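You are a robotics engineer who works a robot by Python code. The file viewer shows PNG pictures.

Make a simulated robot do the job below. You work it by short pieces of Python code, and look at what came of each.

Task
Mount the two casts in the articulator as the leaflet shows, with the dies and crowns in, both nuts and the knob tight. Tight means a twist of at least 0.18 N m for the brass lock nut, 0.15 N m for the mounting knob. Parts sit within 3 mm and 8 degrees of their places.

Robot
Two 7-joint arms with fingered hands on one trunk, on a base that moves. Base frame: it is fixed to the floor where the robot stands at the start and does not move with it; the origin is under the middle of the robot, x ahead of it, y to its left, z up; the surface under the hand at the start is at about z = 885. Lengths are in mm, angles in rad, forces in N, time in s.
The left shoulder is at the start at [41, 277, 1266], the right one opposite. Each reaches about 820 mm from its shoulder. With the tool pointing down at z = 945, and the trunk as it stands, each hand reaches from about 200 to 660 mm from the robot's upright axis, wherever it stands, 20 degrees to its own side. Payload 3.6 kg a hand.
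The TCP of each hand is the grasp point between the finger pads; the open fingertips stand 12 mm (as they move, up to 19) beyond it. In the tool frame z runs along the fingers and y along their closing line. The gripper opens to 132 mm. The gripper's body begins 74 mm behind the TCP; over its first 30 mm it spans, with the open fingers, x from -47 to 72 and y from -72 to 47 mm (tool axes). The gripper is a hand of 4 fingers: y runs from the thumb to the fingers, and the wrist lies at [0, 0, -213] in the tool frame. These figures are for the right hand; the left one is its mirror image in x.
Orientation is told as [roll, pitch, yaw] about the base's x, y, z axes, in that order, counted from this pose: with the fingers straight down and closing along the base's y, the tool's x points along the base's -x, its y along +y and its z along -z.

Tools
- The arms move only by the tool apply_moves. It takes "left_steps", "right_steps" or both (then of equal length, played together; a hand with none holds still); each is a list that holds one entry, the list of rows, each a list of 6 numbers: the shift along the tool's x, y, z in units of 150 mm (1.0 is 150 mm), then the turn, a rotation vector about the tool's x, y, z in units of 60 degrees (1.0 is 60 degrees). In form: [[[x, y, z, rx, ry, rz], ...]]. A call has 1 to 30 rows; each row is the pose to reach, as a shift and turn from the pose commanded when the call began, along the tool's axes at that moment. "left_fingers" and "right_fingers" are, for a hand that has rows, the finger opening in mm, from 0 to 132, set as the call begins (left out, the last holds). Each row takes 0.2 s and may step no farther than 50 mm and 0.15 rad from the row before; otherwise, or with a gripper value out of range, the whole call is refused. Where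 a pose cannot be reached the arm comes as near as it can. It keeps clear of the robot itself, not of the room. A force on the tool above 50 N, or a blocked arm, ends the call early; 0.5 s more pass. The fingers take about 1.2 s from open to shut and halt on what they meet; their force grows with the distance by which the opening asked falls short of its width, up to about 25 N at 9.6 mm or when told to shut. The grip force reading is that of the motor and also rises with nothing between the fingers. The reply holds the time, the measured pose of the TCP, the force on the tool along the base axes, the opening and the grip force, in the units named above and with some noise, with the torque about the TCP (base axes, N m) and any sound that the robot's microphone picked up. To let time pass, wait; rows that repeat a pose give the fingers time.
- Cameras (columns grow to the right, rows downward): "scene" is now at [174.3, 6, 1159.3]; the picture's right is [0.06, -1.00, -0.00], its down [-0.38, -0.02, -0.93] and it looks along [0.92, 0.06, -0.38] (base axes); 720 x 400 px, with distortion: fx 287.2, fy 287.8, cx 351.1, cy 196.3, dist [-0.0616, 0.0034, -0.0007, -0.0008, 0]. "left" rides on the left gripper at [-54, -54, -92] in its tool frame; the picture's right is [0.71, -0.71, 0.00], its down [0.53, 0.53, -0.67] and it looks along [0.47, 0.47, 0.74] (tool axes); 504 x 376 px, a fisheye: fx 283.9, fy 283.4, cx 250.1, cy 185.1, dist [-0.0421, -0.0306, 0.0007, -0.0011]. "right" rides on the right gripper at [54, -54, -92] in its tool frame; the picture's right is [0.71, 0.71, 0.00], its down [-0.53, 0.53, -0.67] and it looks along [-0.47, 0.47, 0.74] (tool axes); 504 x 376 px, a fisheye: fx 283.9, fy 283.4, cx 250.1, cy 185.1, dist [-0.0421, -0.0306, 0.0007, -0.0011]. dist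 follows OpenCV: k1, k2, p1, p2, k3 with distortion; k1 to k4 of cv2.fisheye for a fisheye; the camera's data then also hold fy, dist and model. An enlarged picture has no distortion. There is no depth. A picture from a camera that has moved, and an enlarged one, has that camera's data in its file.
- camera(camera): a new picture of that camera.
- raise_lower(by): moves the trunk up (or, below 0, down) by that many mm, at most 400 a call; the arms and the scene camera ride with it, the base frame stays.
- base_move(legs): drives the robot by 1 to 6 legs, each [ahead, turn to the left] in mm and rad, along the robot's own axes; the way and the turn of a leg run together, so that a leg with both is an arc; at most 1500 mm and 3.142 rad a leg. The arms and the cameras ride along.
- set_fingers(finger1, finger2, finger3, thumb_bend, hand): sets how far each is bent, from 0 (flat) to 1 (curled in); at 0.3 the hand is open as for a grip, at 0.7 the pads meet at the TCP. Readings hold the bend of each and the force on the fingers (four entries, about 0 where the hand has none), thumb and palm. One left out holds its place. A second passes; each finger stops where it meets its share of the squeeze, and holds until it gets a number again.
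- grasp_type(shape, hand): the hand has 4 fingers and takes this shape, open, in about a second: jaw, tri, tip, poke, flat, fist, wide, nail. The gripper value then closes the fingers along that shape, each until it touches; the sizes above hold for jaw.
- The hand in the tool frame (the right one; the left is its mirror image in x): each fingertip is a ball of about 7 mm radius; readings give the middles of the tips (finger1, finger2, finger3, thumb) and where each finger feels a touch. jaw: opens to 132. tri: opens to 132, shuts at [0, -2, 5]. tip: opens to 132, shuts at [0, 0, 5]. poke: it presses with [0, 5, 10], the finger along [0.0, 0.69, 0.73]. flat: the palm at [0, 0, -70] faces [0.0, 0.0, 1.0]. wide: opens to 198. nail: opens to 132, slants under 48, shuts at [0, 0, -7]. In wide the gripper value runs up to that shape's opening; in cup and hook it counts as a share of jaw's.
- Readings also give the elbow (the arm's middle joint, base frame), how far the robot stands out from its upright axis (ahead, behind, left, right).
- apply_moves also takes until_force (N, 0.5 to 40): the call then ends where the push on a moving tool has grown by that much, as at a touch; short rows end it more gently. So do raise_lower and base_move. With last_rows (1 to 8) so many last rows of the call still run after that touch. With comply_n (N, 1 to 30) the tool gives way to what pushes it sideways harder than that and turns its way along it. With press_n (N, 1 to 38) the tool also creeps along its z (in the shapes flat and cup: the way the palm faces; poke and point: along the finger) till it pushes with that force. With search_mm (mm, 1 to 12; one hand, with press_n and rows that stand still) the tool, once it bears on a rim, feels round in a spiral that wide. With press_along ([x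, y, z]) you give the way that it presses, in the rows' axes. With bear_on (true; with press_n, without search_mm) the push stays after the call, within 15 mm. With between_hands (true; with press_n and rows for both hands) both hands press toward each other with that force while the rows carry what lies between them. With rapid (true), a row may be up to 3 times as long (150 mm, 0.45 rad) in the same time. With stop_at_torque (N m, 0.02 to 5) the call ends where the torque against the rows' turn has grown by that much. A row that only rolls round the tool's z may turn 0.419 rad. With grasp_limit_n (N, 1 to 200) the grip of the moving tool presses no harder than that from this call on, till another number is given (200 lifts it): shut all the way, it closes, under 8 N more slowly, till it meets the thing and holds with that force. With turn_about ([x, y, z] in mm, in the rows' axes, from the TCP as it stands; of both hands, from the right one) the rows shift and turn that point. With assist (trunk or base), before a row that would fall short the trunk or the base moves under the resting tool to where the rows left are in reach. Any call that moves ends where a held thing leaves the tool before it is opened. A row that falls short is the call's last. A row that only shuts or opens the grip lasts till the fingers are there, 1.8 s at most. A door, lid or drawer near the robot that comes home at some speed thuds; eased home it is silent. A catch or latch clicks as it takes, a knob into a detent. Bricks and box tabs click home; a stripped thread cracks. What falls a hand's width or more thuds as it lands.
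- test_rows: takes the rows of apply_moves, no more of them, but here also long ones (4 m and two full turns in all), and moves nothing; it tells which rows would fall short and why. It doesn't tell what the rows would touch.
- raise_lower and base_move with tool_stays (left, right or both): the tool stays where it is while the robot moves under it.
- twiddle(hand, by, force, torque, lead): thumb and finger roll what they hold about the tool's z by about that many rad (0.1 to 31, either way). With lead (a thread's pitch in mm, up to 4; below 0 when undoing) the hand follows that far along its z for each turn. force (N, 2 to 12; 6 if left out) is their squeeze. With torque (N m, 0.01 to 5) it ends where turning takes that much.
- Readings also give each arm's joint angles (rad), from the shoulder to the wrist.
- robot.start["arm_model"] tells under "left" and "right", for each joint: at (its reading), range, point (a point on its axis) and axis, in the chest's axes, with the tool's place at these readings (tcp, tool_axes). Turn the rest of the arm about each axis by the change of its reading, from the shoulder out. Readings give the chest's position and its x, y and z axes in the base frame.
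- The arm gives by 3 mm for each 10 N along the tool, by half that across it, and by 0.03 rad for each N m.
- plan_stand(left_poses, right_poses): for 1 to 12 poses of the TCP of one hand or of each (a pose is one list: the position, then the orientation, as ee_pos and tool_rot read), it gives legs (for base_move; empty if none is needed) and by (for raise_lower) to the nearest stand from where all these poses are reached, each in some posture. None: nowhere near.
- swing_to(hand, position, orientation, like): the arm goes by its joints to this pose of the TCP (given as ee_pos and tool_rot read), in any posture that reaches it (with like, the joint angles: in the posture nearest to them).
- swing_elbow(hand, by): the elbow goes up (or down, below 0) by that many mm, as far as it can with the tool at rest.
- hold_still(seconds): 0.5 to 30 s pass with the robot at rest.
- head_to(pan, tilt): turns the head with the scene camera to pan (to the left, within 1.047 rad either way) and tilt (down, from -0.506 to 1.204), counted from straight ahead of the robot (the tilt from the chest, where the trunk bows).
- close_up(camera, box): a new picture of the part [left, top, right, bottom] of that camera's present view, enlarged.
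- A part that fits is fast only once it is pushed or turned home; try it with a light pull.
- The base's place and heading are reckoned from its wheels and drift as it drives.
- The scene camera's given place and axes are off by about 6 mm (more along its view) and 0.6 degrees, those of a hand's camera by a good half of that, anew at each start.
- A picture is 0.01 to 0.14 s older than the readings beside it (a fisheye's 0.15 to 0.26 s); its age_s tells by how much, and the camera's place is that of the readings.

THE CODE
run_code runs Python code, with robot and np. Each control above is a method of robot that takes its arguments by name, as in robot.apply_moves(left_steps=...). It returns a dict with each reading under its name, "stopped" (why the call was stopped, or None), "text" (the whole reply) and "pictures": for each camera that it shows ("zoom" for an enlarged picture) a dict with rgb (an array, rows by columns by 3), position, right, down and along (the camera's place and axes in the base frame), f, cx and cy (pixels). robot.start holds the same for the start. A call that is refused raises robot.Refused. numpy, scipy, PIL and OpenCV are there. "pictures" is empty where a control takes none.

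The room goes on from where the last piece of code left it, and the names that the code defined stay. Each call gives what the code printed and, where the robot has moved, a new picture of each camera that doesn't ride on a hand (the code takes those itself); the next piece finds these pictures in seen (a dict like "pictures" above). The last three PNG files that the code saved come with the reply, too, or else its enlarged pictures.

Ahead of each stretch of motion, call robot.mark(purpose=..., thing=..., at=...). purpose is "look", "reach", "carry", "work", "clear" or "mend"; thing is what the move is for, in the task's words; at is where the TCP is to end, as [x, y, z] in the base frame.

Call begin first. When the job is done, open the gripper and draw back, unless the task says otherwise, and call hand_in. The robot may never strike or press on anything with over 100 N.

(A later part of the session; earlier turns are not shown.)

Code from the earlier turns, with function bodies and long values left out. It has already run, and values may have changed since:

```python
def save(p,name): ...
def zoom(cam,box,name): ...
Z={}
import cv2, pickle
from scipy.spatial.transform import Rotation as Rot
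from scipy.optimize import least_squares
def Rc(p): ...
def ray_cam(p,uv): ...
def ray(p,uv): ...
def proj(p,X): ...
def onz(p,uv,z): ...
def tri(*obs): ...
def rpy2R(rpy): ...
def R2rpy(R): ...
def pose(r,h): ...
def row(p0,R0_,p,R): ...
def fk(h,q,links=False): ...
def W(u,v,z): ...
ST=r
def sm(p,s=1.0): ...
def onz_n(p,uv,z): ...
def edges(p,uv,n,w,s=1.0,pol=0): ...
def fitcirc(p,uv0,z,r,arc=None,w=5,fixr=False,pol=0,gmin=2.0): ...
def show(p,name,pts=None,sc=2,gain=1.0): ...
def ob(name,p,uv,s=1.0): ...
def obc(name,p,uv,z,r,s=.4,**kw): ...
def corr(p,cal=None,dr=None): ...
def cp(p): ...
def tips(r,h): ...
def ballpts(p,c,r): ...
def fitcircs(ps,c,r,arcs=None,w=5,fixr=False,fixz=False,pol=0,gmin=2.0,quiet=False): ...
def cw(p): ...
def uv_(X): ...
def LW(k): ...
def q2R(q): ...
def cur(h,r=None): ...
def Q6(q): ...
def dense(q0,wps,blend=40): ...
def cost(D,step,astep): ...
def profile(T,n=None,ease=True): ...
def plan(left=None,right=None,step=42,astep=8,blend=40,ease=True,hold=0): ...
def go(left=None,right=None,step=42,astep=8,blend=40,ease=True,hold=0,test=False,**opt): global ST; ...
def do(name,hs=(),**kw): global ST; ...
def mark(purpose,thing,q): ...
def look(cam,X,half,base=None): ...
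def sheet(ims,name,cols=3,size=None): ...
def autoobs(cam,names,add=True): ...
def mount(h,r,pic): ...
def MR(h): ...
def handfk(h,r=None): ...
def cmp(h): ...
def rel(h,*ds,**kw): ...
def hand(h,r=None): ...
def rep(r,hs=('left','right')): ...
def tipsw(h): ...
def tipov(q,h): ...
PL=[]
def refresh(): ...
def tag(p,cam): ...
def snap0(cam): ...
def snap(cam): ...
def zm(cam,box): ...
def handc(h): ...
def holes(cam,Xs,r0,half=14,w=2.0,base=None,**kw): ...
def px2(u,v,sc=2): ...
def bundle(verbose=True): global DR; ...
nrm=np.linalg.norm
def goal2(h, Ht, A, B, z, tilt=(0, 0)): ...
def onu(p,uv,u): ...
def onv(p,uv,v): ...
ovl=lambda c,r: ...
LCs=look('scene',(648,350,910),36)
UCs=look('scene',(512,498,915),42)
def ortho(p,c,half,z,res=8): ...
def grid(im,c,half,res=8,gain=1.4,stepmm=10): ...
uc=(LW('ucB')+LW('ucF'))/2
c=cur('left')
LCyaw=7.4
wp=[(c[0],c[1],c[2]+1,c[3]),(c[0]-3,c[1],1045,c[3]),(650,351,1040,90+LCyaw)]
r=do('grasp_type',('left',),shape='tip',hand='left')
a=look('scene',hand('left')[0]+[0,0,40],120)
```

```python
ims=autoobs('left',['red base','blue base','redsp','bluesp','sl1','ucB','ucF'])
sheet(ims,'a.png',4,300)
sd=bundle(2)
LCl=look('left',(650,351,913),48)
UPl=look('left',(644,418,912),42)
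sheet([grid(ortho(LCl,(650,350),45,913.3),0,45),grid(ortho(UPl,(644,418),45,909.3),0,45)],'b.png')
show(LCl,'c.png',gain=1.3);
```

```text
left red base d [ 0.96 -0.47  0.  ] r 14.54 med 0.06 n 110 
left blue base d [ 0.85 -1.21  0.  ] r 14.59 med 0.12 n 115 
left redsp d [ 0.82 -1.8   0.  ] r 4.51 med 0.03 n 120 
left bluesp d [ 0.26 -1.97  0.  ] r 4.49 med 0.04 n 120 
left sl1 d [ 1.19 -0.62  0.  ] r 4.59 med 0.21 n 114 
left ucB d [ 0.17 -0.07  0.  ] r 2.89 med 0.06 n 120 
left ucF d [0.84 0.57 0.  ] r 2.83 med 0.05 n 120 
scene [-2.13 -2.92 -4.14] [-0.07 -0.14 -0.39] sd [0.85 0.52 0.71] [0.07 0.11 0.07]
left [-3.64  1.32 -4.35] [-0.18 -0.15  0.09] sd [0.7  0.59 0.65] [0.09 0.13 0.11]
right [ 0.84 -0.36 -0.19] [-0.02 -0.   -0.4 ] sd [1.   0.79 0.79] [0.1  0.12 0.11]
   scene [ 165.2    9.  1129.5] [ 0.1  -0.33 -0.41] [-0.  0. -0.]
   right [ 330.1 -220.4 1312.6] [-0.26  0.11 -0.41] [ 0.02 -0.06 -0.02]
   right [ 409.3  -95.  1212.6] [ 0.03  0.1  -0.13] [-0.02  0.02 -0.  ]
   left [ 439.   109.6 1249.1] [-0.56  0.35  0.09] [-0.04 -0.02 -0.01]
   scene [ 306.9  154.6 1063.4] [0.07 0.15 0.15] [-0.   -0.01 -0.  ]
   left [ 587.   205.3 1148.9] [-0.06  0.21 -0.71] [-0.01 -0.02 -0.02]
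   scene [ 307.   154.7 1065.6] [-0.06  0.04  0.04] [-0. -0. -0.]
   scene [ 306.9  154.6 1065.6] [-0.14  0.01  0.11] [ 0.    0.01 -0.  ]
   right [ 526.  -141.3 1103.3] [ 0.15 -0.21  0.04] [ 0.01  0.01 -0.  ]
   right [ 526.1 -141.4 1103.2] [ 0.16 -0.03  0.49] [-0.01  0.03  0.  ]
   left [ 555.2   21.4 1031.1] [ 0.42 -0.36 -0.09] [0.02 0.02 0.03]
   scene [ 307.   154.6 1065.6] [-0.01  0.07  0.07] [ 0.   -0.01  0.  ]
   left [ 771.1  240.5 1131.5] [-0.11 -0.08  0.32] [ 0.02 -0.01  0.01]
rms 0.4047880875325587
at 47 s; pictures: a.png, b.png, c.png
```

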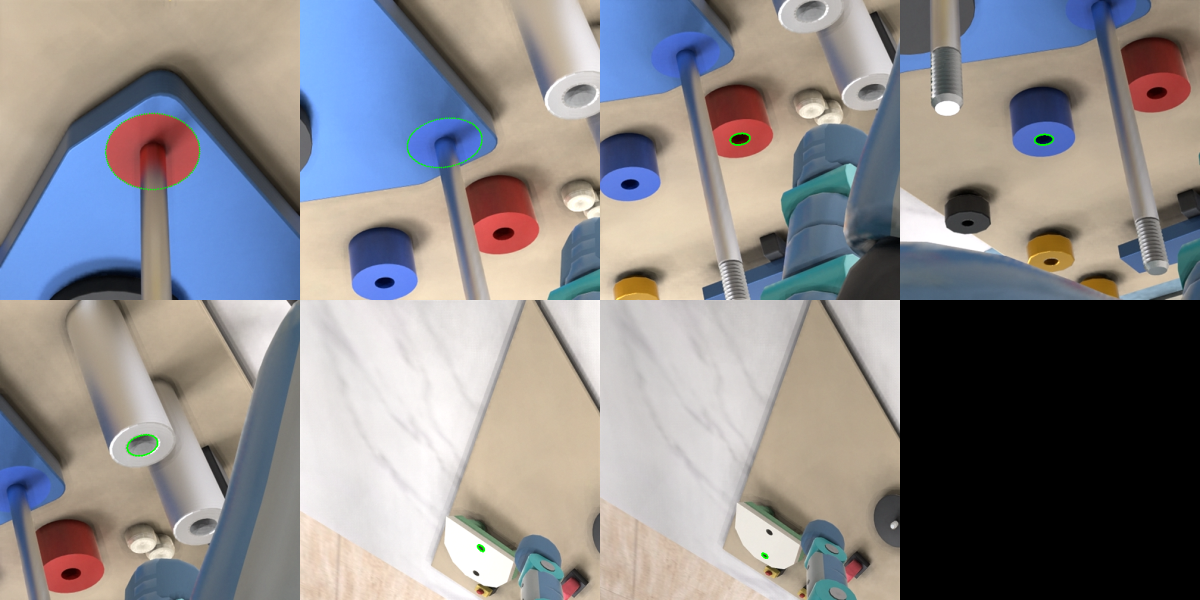

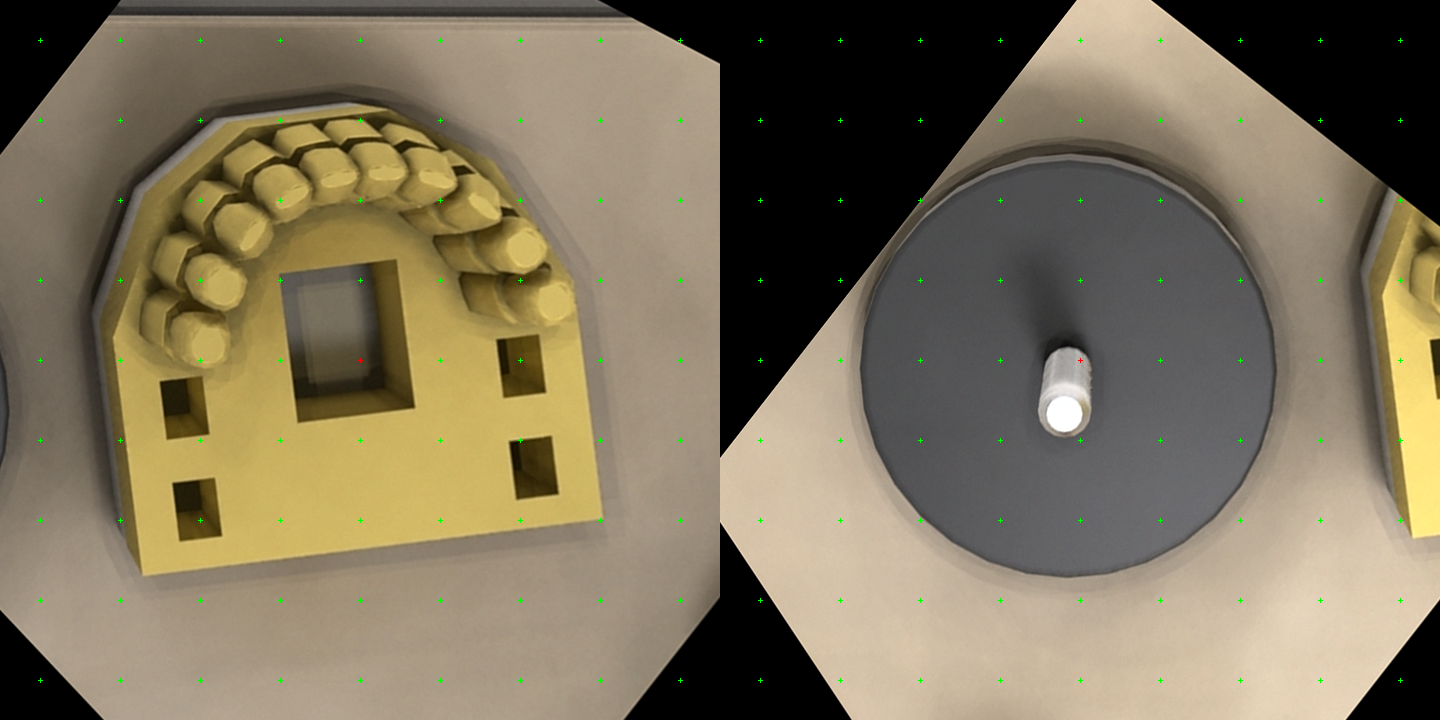

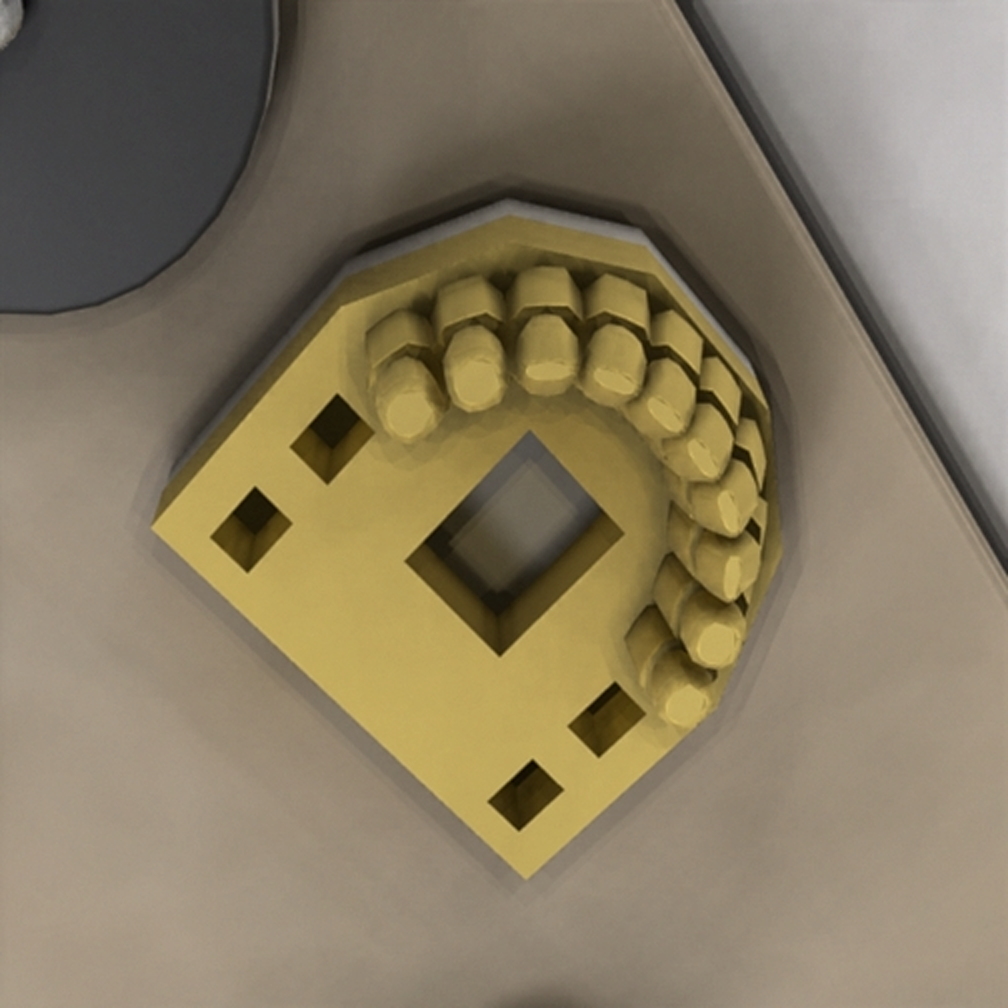

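```python
def rect(cx,cy,lx,ly,z=0):
    P=[(cx-lx/2,cy-ly/2,z),(cx+lx/2,cy-ly/2,z),(cx+lx/2,cy+ly/2,z),(cx-lx/2,cy+ly/2,z)]
    return [(P[i],P[(i+1)%4]) for i in range(4)]
def segpts(segs,d=.6,trim=.7):
    P=[];T=[]
    for a,b in segs:
        a=np.array(a,float);b=np.array(b,float);L=nrm(b-a);t=(b-a)/L
        for s in np.linspace(trim,L-trim,max(2,int((L-2*trim)/d))): P.append(a+s*t);T.append(t)
    return np.array(P),np.array(T)
def circpts(c,r,a0=0,a1=360,n=None):
    th=np.radians(np.linspace(a0,a1,n or max(8,int(abs(a1-a0)/6))));return np.array(c)+r*np.c_[np.cos(th),np.sin(th),0*th],np.c_[-np.sin(th),np.cos(th),0*th]
def cat(*m): return np.concatenate([x[0] for x in m]),np.concatenate([x[1] for x in m])
def oR(x): return Rot.from_rotvec(np.radians([x[4],x[5],0])).as_matrix()@Rot.from_rotvec([0,0,np.radians(x[3])]).as_matrix()
def xf(x,P): x=Q6(x);return np.atleast_2d(P)@oR(x).T+x[:3]
def fitobj(views,x0,free=(0,1,3),w=1.5,gmin=2.5,prior=None,quiet=False):
    # views: list of (picture,(points,tangents)) ; w in mm
    x=Q6(x0);x00=x.copy();free=list(free)
    for ww in (w,w*.7,w*.45,.45,.35):
        D=[]
        for p,(P,T) in views:
            px=p['f']/nrm(x[:3]-p['position']);uv=proj(p,xf(x,P));t=proj(p,xf(x,P+.01*T))-uv;t/=nrm(t,axis=1)[:,None]+1e-12;n=np.c_[t[:,1],-t[:,0]]
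            E,g=edges(p,uv,n,max(2.5,ww*px));D.append((p,P,n,E,g>gmin,px))
        def res(y):
            z=x.copy();z[free]=y
            r_=[((proj(p,xf(z,P))-E)*n).sum(1)[ok]/px/.1 for p,P,n,E,ok,px in D]
            if prior is not None: r_.append(((z-x00)/np.array(prior))[free]*3)
            return np.concatenate(r_)
        s=least_squares(res,x[free],loss='cauchy',f_scale=max(1,ww*3));x[free]=s.x
    for p,P,n,E,ok,px in D: p.setdefault('_ov',[]).append(proj(p,xf(x,P)))
    if not quiet: print('  fit',x,'med %.3f mm n %d'%(np.median(abs(s.fun))*.1,len(s.fun)))
    return x
SOCK={'FL':(-5.79,21.16),'BL':(-18.63,21.16),'FR':(-5.79,-21.16),'BR':(-18.63,-21.16)}
LCM=segpts(rect(0,0,18.6,14.8)+sum([rect(*SOCK[k],7.3,5.3) for k in SOCK],[])+[((-26,-28.95,0),(-26,28.95,0)),((-26,28.95,0),(0,28.95,0)),((-26,-28.95,0),(0,-28.95,0))])
LCs=look('scene',(648,350,910),36)
xl=fitobj([(LCl,LCM)],(652.4,351.6,913.3,7.05))
xs=fitobj([(LCs,LCM)],xl)
LCl.pop('_ov');LCs.pop('_ov')
xb=fitobj([(LCl,LCM),(LCs,LCM)],xl,free=(0,1,2,3))
UPs=look('scene',(644,418,915),36)
up=fitcircs([UPl,UPs],(643,419.4,909.3),26,arcs=[[(100,260)],[(100,260)]],w=14)
show(UPs,'a.png',gain=1.6);show(LCs,'b.png',gain=1.4);
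print('stud top',onz(UPl,(0,0),0)[:0],tri((UPl,proj(UPl,(644-(413-360)/8,418+(1080-1064)/8,909.3))),(cw(Z['s2']),(346,68))))
```

```text
fit [652.43 351.68 913.3    7.08   0.     0.  ] med 0.031 mm n 396
  fit [652.14 351.53 913.3    7.12   0.     0.  ] med 0.023 mm n 395
  fit [652.4  351.63 913.19   7.09   0.     0.  ] med 0.028 mm n 791
  circle [643.15 419.46 910.91] r 25.75 med 0.20 n 108
stud top [] (array([643.15, 419.47, 932.54]), array([0.05, 0.05]))
at 47 s; pictures: a.png, b.png
```

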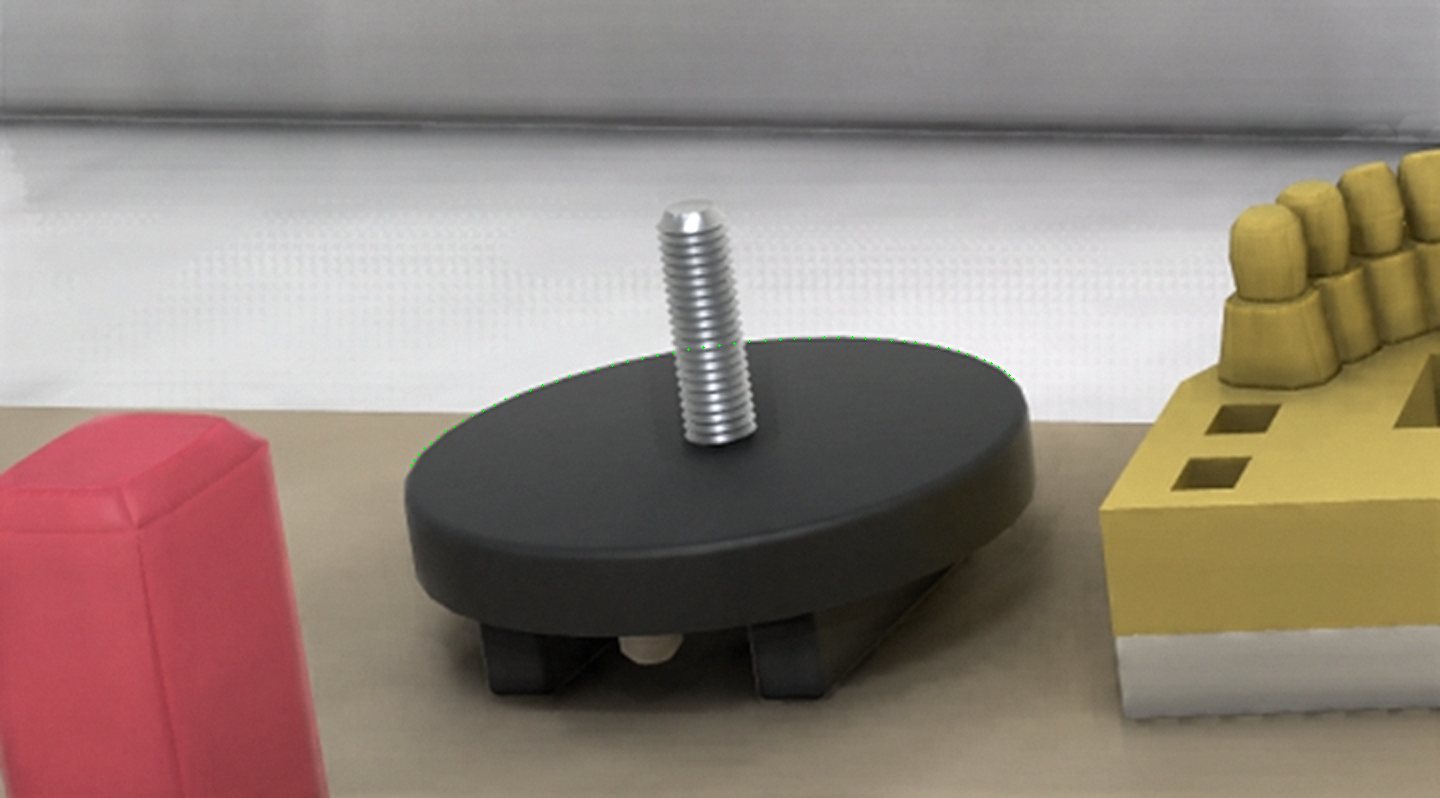

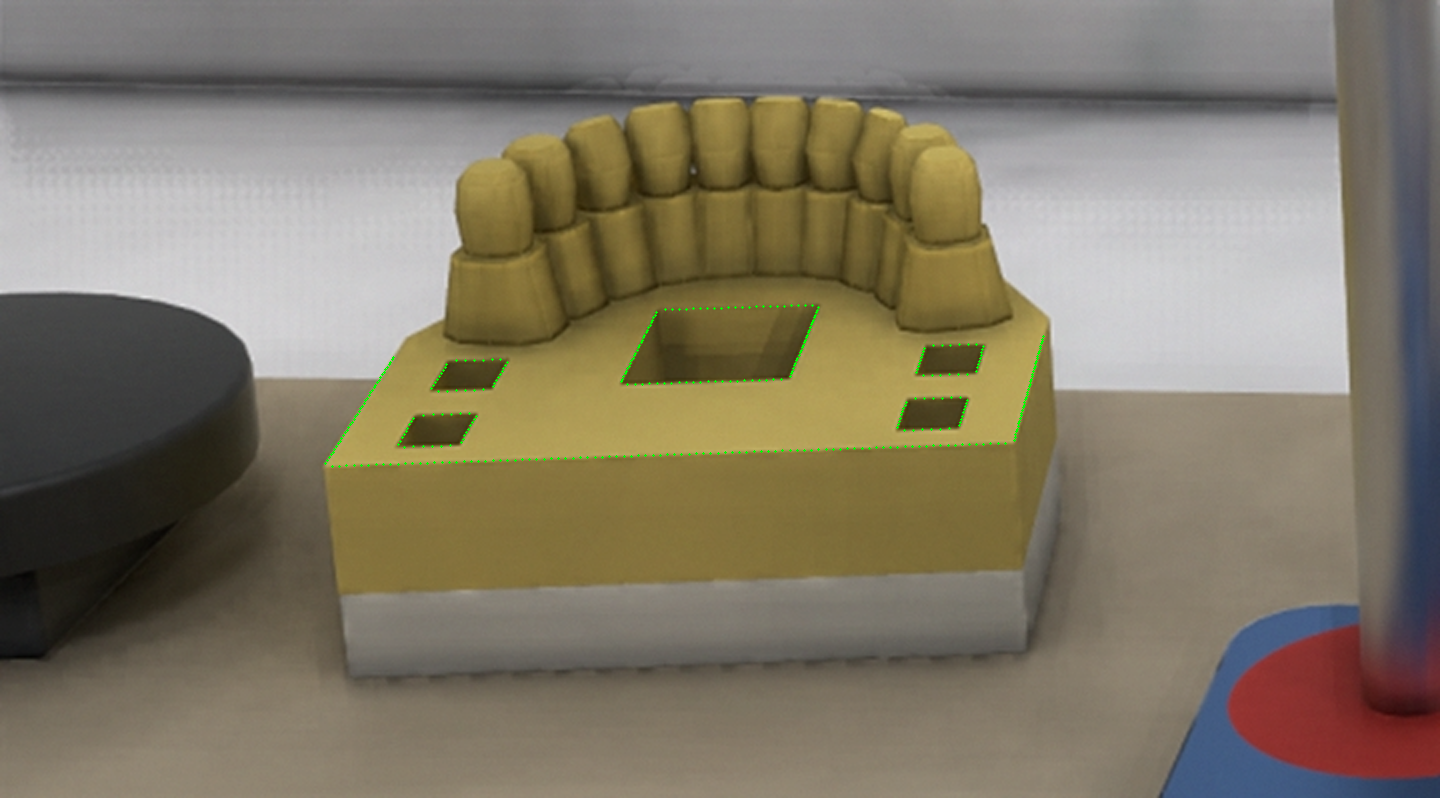

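```python
gp=xf(xb,(0.7,0,0))[0];gy=90+xb[3]
mark("reach","lower cast",(gp[0],gp[1],914))
r=go(left=[(gp[0],gp[1],990,gy),(gp[0],gp[1],936,gy)],left_fingers=72,step=34,hold=1)
print(r['left_fingertips'])
a=look('scene',hand('left')[0],105);show(a,'a.png',gain=1.4)
b=look('left',(652,351,913),55);x=fitobj([(b,LCM)],xb,w=2.5);show(b,'b.png',gain=1.3,sc=1);
```

```text
> left joints allow a turn about the tool's z of: [3.84, -2.094]
left t=48.5 [652.21 352.14 934.44  97.31  -0.11   0.27] ee-d [ 0.47 -0.77  0.36] F [-0.81 -0.5  -0.1 ] T [0.022, -0.005, -0.01] open 70.5 grip 0.1 [0.0, 0.1, 0.1, 0.0, 0.0, 0.0] j [1.091, -1.635, 1.58, 0.962]
[[-96.2, 0.3, -8.2], [0.2, 40.0, 5.0], [95.6, 0.0, -8.2], [-0.1, -43.8, 5.0]]
  fit [652.67 351.61 913.19   7.17   0.     0.  ] med 0.062 mm n 394
at 48 s; pictures: scene, a.png, b.png
```

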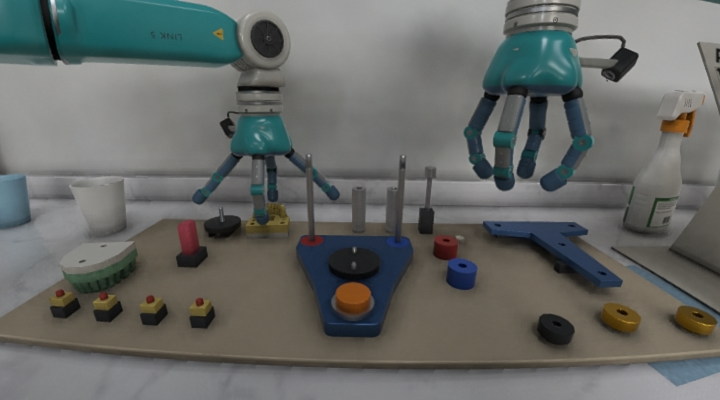

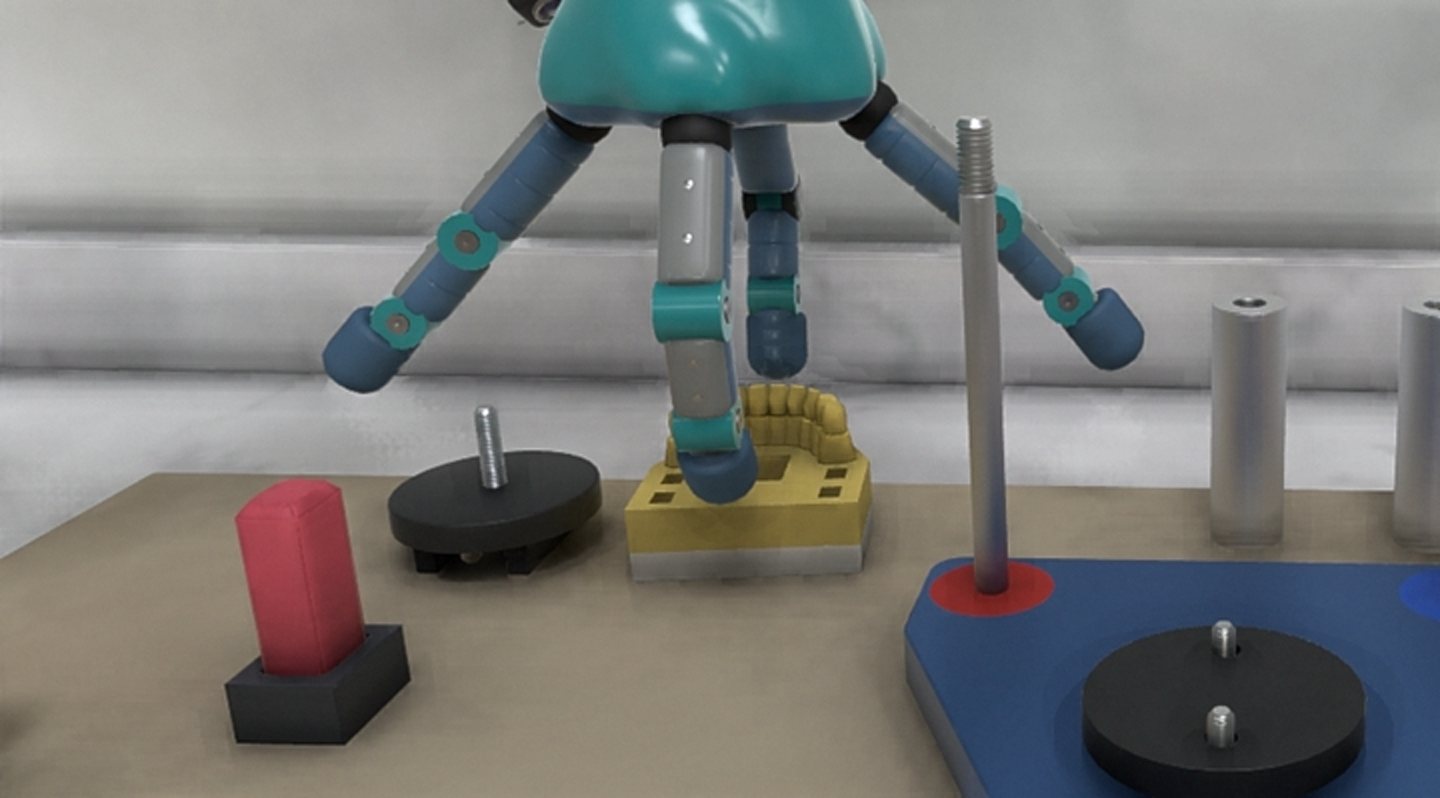

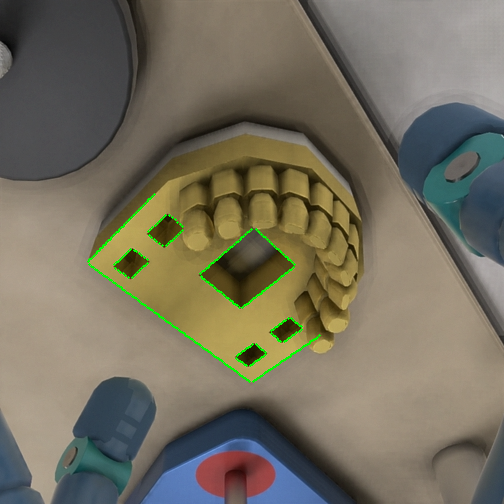

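```python
gp=xf(x,(0.7,0,0))[0]
r=go(left=[(gp[0],gp[1],914,90+x[3])],step=9)
r=rel('left',(0,0,0),hold=1,left_fingers=35,grasp_limit_n=12)
print(r['left_fingertips'])
b=look('left',(652,351,913),42);x=fitobj([(b,LCM)],x,w=2.5);show(b,'b.png',gain=1.3,sc=2);
```

```text
> left joints allow a turn about the tool's z of: [3.84, -2.094]
left t=49.9 [654.84 353.1  913.42  97.09   0.2   -0.17] ee-d [ 1.02 -0.87  1.08] F [-0.04  0.61  0.  ] T [-0.005, 0.019, 0.01] open 71.7 grip 0.0 [0.0, 0.0, 0.0, 0.0, 0.0, 0.0] j [1.075, -1.66, 1.543, 0.951]
  > left_mean force: [-0.16, 0.19, -0.1]
  > left_touch: [[-86.7, 0.1, 3.9], [-0.2, 26.7, 5.2], -, [-0.7, -27.4, 4.8]]
  > left joints allow a turn about the tool's z of: [3.84, -2.094]
left t=51.4 [654.52 353.46 913.32  97.08   0.32  -0.12] ee-d [ 1.09 -0.58  0.48] F [0.64 0.77 0.2 ] T [0.119, 0.018, -0.03] open 50.3 grip 12.3 [1.4, 10.4, 0.0, 0.0, 10.2, 0.1] j [1.075, -1.66, 1.545, 0.951]
[[-86.0, 0.1, -2.1], [0.1, 30.8, 4.8], [82.1, 0.2, 1.1], [0.0, -31.2, 5.1]]
  fit [654.31 353.39 913.19   7.65   0.     0.  ] med 0.079 mm n 282
at 52 s; pictures: scene, b.png
```

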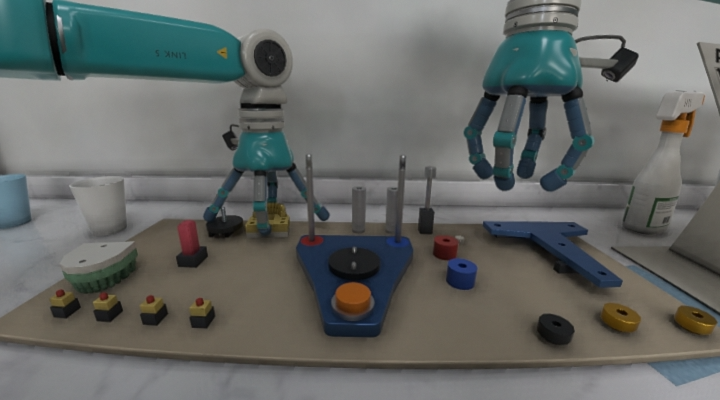

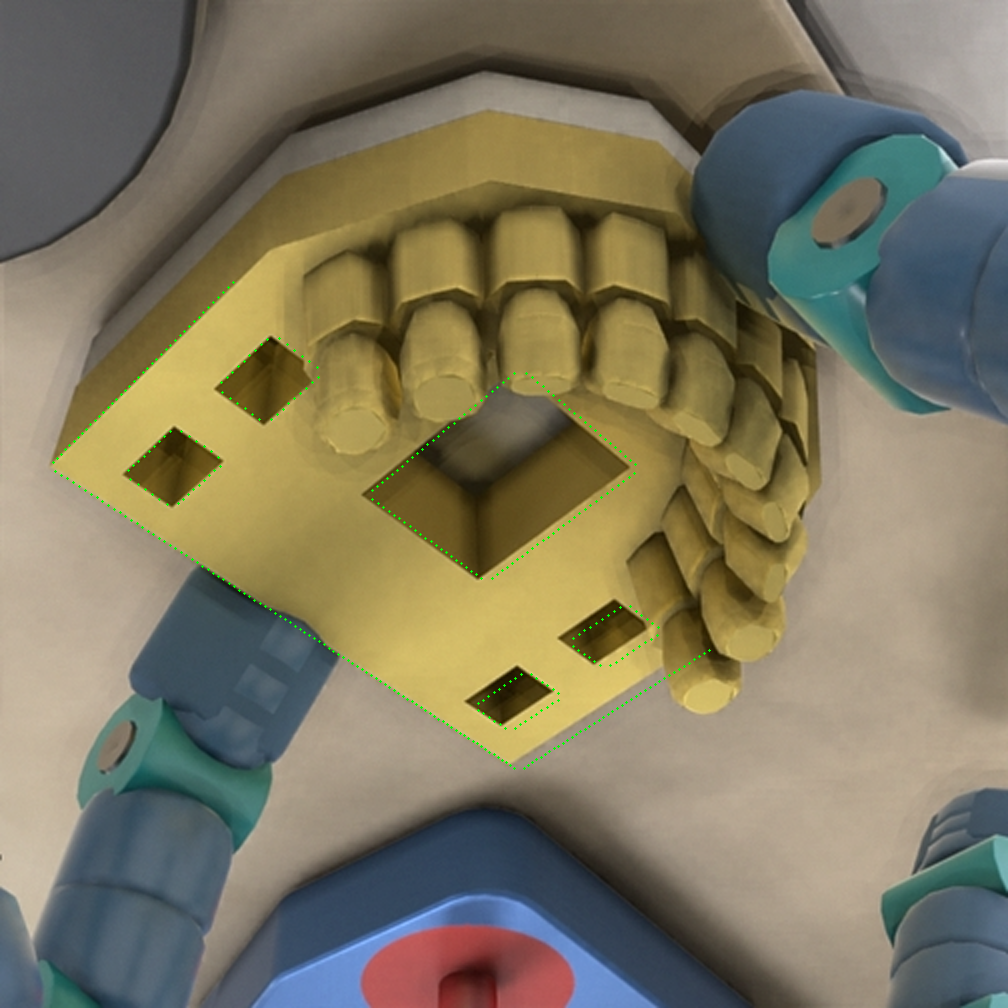

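```python
a=look('scene',(648,385,910),70);show(a,'a.png',gain=1.5)
a=look('scene',(654,353,910),36);b.pop('_ov')
x=fitobj([(b,LCM)],x,free=(0,1,2,3,4,5),w=1.5);show(b,'b.png',gain=1.3,sc=2)
p,R=hand('left');print((x[:3]-p)@R, r['left_bend'])
```

```text
fit [652.83 352.48 911.04   7.16   0.51   0.49] med 0.016 mm n 382
[0.78 1.8  2.27] [0.16, 0.55, 0.19, 0.55]
at 52 s; pictures: a.png, b.png
```

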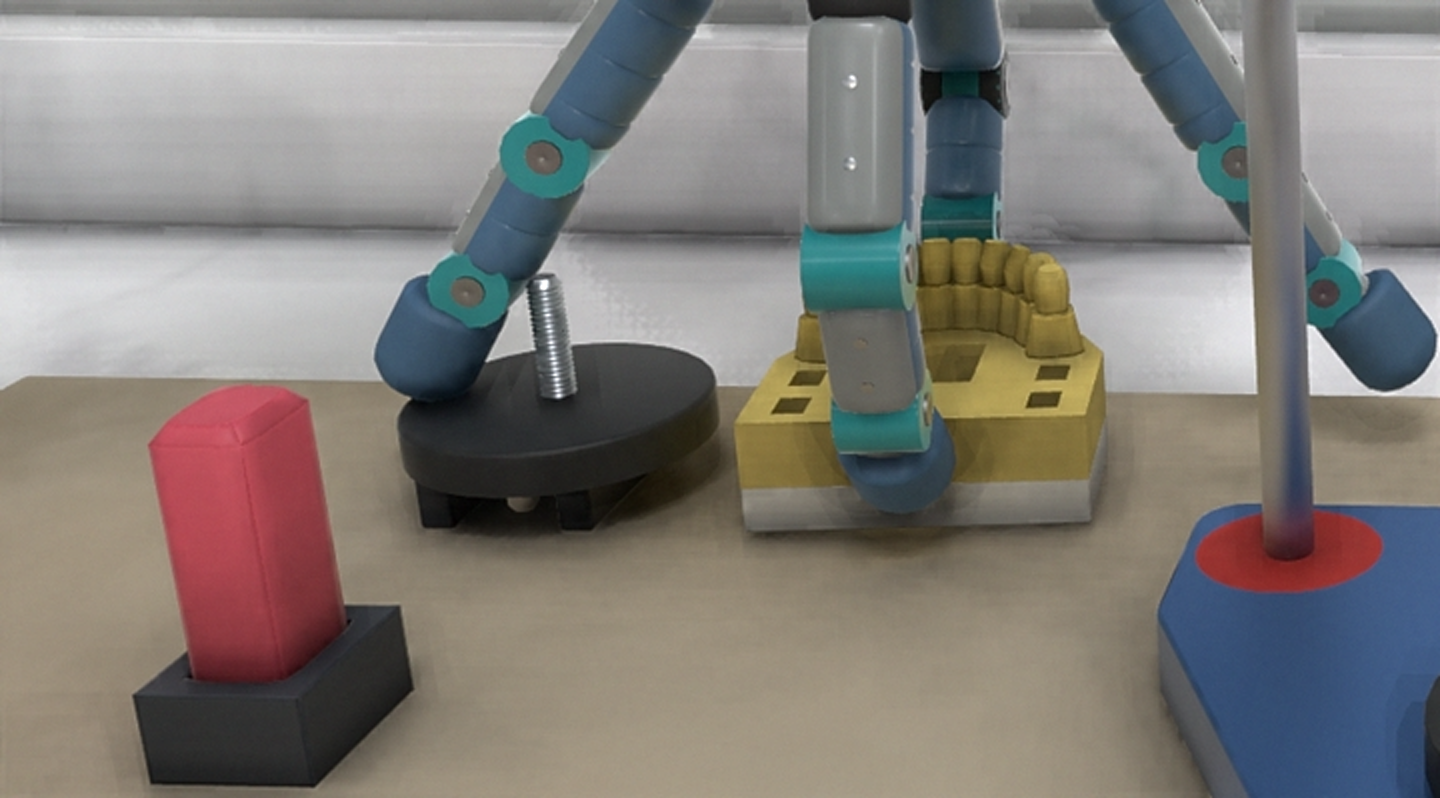

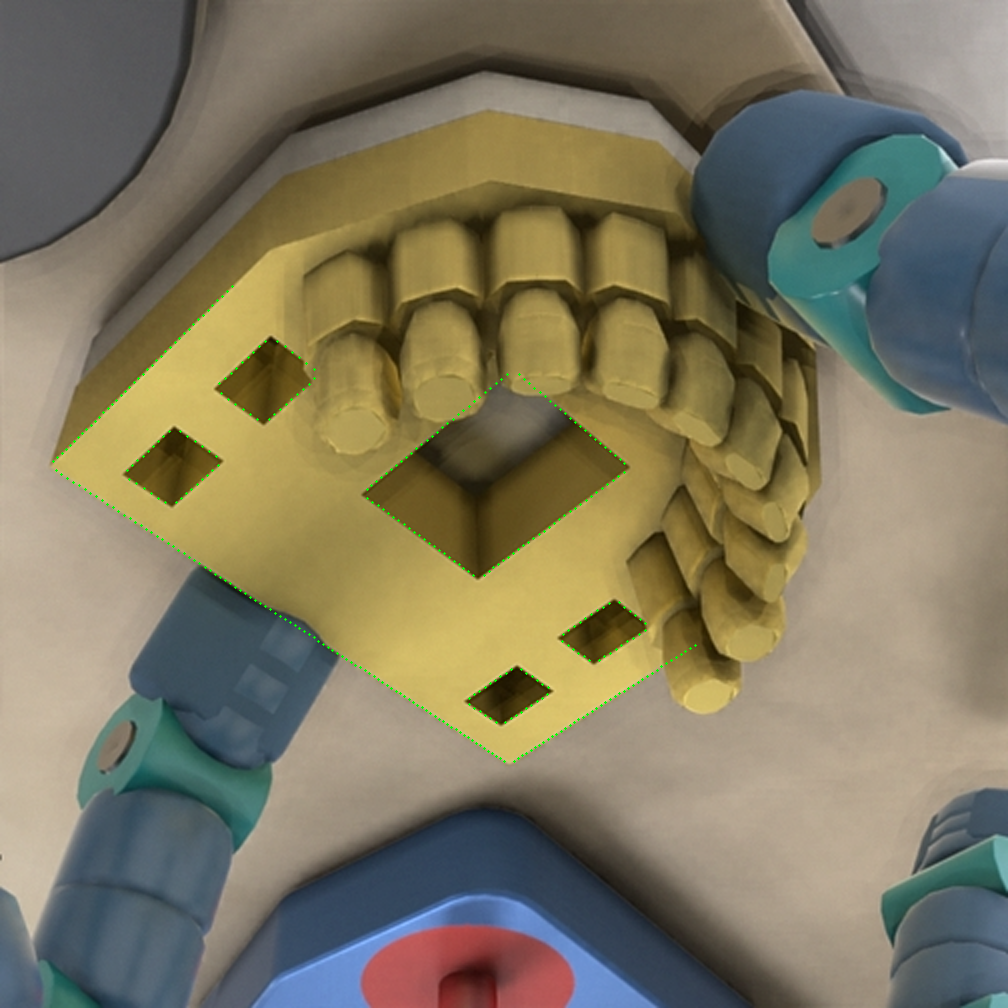

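```python
xs=fitobj([(a,LCM)],xb,free=(0,1,3),w=1.5)
ups=look('scene',(644,418,915),36);fitcircs([ups],up[:3],25.75,arcs=[[(100,170),(215,260)]],w=10,fixr=True,fixz=True)
q=look('scene',hand('left')[0]+[-30,0,-5],22);show(q,'a.png',tipov(q,'left'),gain=1.5,sc=1)
q=look('left',hand('left')[0],60);show(q,'b.png',tipov(q,'left'),gain=1.5,sc=2)
ims=autoobs('left',['red base'],add=False)
print(PL[-2])
```

```text
fit [655.53 352.76 913.19   5.6    0.     0.  ] med 0.061 mm n 287
  circle [643.36 416.11 910.91] r 25.75 med 0.40 n 34
left red base d [2.92 4.36 0.  ] r 14.02 med 0.06 n 110 
('left', array([655.6 , 352.89, 913.8 ]), array([654.61, 353.54, 913.85]), array([653.63, 353.54, 915.56]))
at 52 s; pictures: a.png, b.png
```

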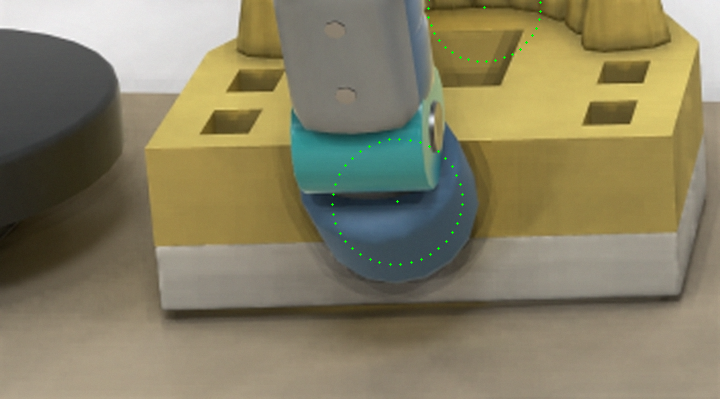

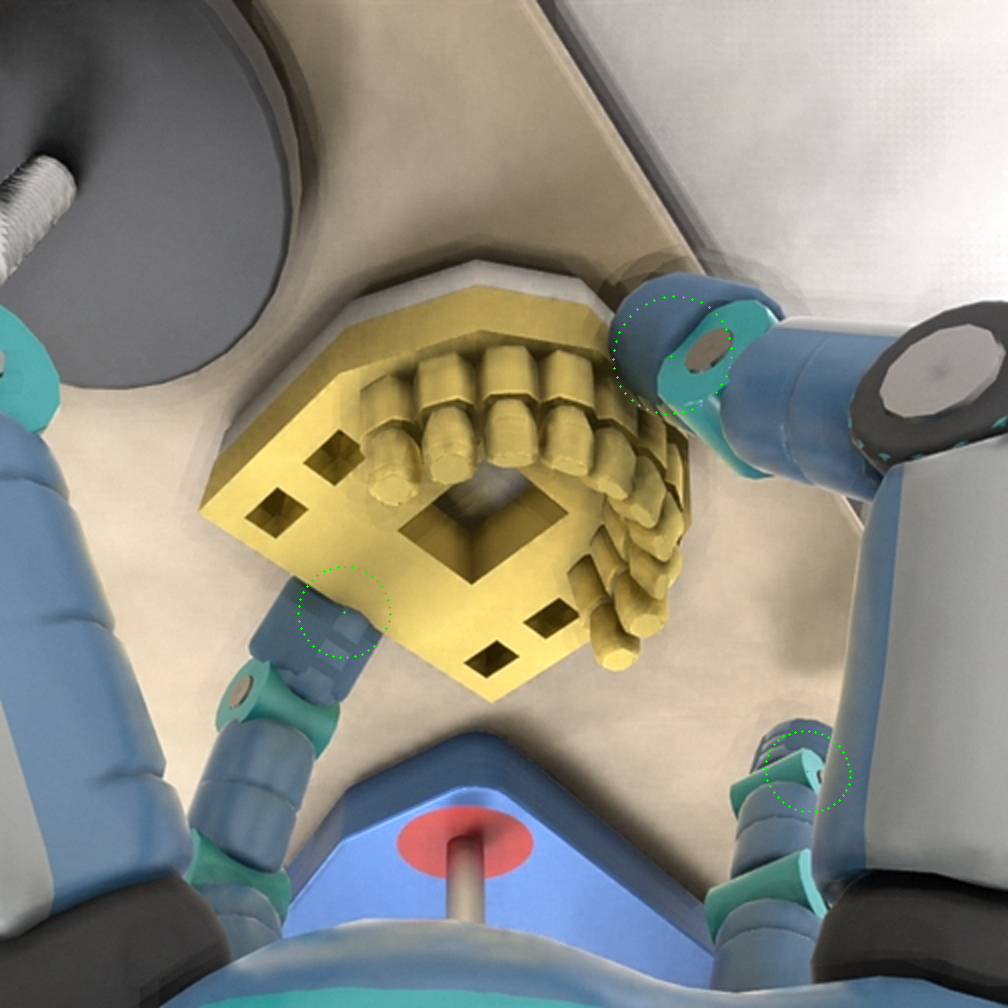

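```python
ims=autoobs('scene',['red base','blue base','knob','Tf','ucF','bluesp'],add=False)
ims=autoobs('right',['bluesp','Tl','red base'],add=False)
print(ST['chest position'],ST['chest axes'],ST['robot x, y, heading'],ST['trunk travel left (down, up)'])
print(snap('scene')['position'],snap('left')['age_s'],cur('right'))
for e in PL[-12:]:
    if e[0]=='left': print(e[1],e[2]-e[1],e[3]-e[1])
```

```text
scene red base d [ 0.12 -0.02  0.  ] r 14.48 med 0.04 n 113 
scene blue base d [ 0.06 -0.11  0.  ] r 14.49 med 0.06 n 115 
scene knob d [ 0.04 -0.07  0.  ] r 3.27 med 0.13 n 120 
scene Tf d [ 0.04 -0.1   0.  ] r 3.89 med 0.09 n 120 
scene ucF d [0.1  0.15 0.  ] r 3.00 med 0.07 n 120 
scene bluesp d [ 0.04 -0.09  0.  ] r 4.45 med 0.04 n 120 
right bluesp d [-0.17 -0.06  0.  ] r 4.51 med 0.05 n 120 
right Tl d [-0.41  0.01  0.  ] r 4.78 med 0.25 n 120 
right red base d [-0.1   0.22  0.  ] r 14.54 med 0.08 n 113 
[142.0, 191.1, 1149.1] [[0.9766, -0.2133, -0.0291], [0.2134, 0.977, 0.0], [0.0285, -0.0062, 0.9996]] [133.5, 190.4, -0.21] [-425.0, 251.0]
[ 306.9  154.7 1067.6] 0.192 [ 544.02   60.65 1010.43   45.11    0.21   -0.12]
[536.08 223.42 921.1 ] [-0.4   1.66 -1.3 ] [-0.15  1.    1.66]
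[ 649.41  350.39 1039.9 ] [-0.82  0.93 -0.82] [ 0.16 -0.46  3.1 ]
[ 649.31  349.96 1040.4 ] [-1.01  1.88 -1.81] [-0.37  0.6   1.89]
[652.67 351.37 934.8 ] [ 0.05  1.06 -0.24] [-1.2   0.84  2.27]
[655.86 352.23 914.5 ] [-0.9   1.69 -1.31] [-1.88  0.61  1.28]
[655.6  352.89 913.8 ] [-1.    0.66  0.05] [-1.97  0.65  1.76]
at 52 s; pictures: 388_zoom.png, 389_zoom.png, 390_zoom.png
```

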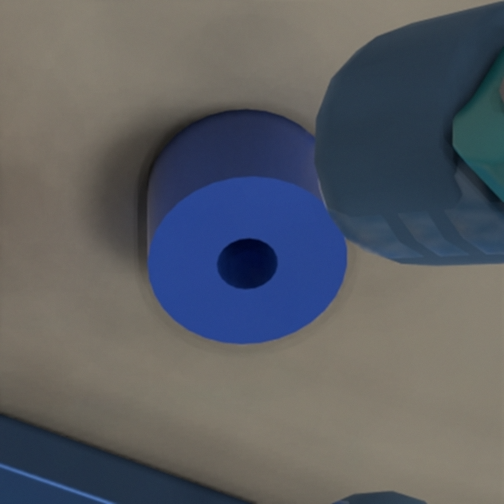

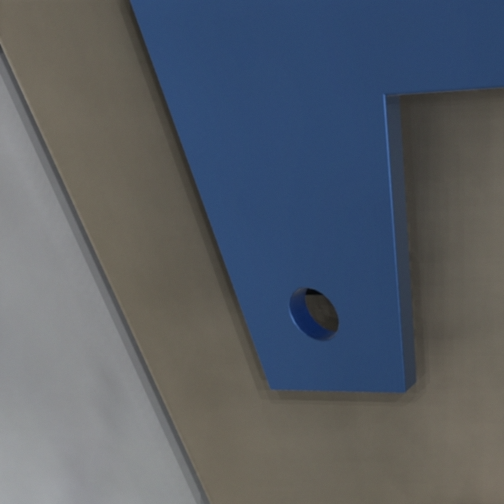

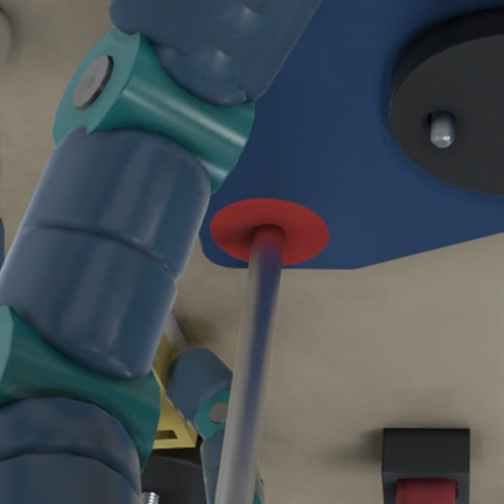

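```python
T_=tipsw('left')
q=look('scene',T_[2],22);i1=show(q,None,tipov(q,'left'),gain=1.5,sc=1)
q=look('scene',T_[0],22);i2=show(q,None,tipov(q,'left'),gain=1.5,sc=1)
q=look('right',T_[1]+[10,0,0],50);i3=show(q,None,tipov(q,'left'),gain=1.5,sc=1)
sheet([i1,i2,i3],'a.png',2)
q=look('left',LW('red base'),25);f=fitcirc(q,LW('red base'),907.4,14.5,w=40);print(f);show(q,'b.png',circpts(LW('red base'),14.5)[0],gain=1.5,sc=1)
full=cw(snap('left'));show(full,'c.png',np.r_[circpts(LW('red base'),14.5)[0],tipov(full,'left')],gain=1.3);
```

```text
{'c': array([596.87, 284.15, 907.4 ]), 'r': np.float64(14.017453266871026), 'uv': array([248.9 , 210.07]), 'med': np.float64(0.07457175091721575), 'n': np.int64(109)}
at 52 s; pictures: a.png, b.png, c.png
```

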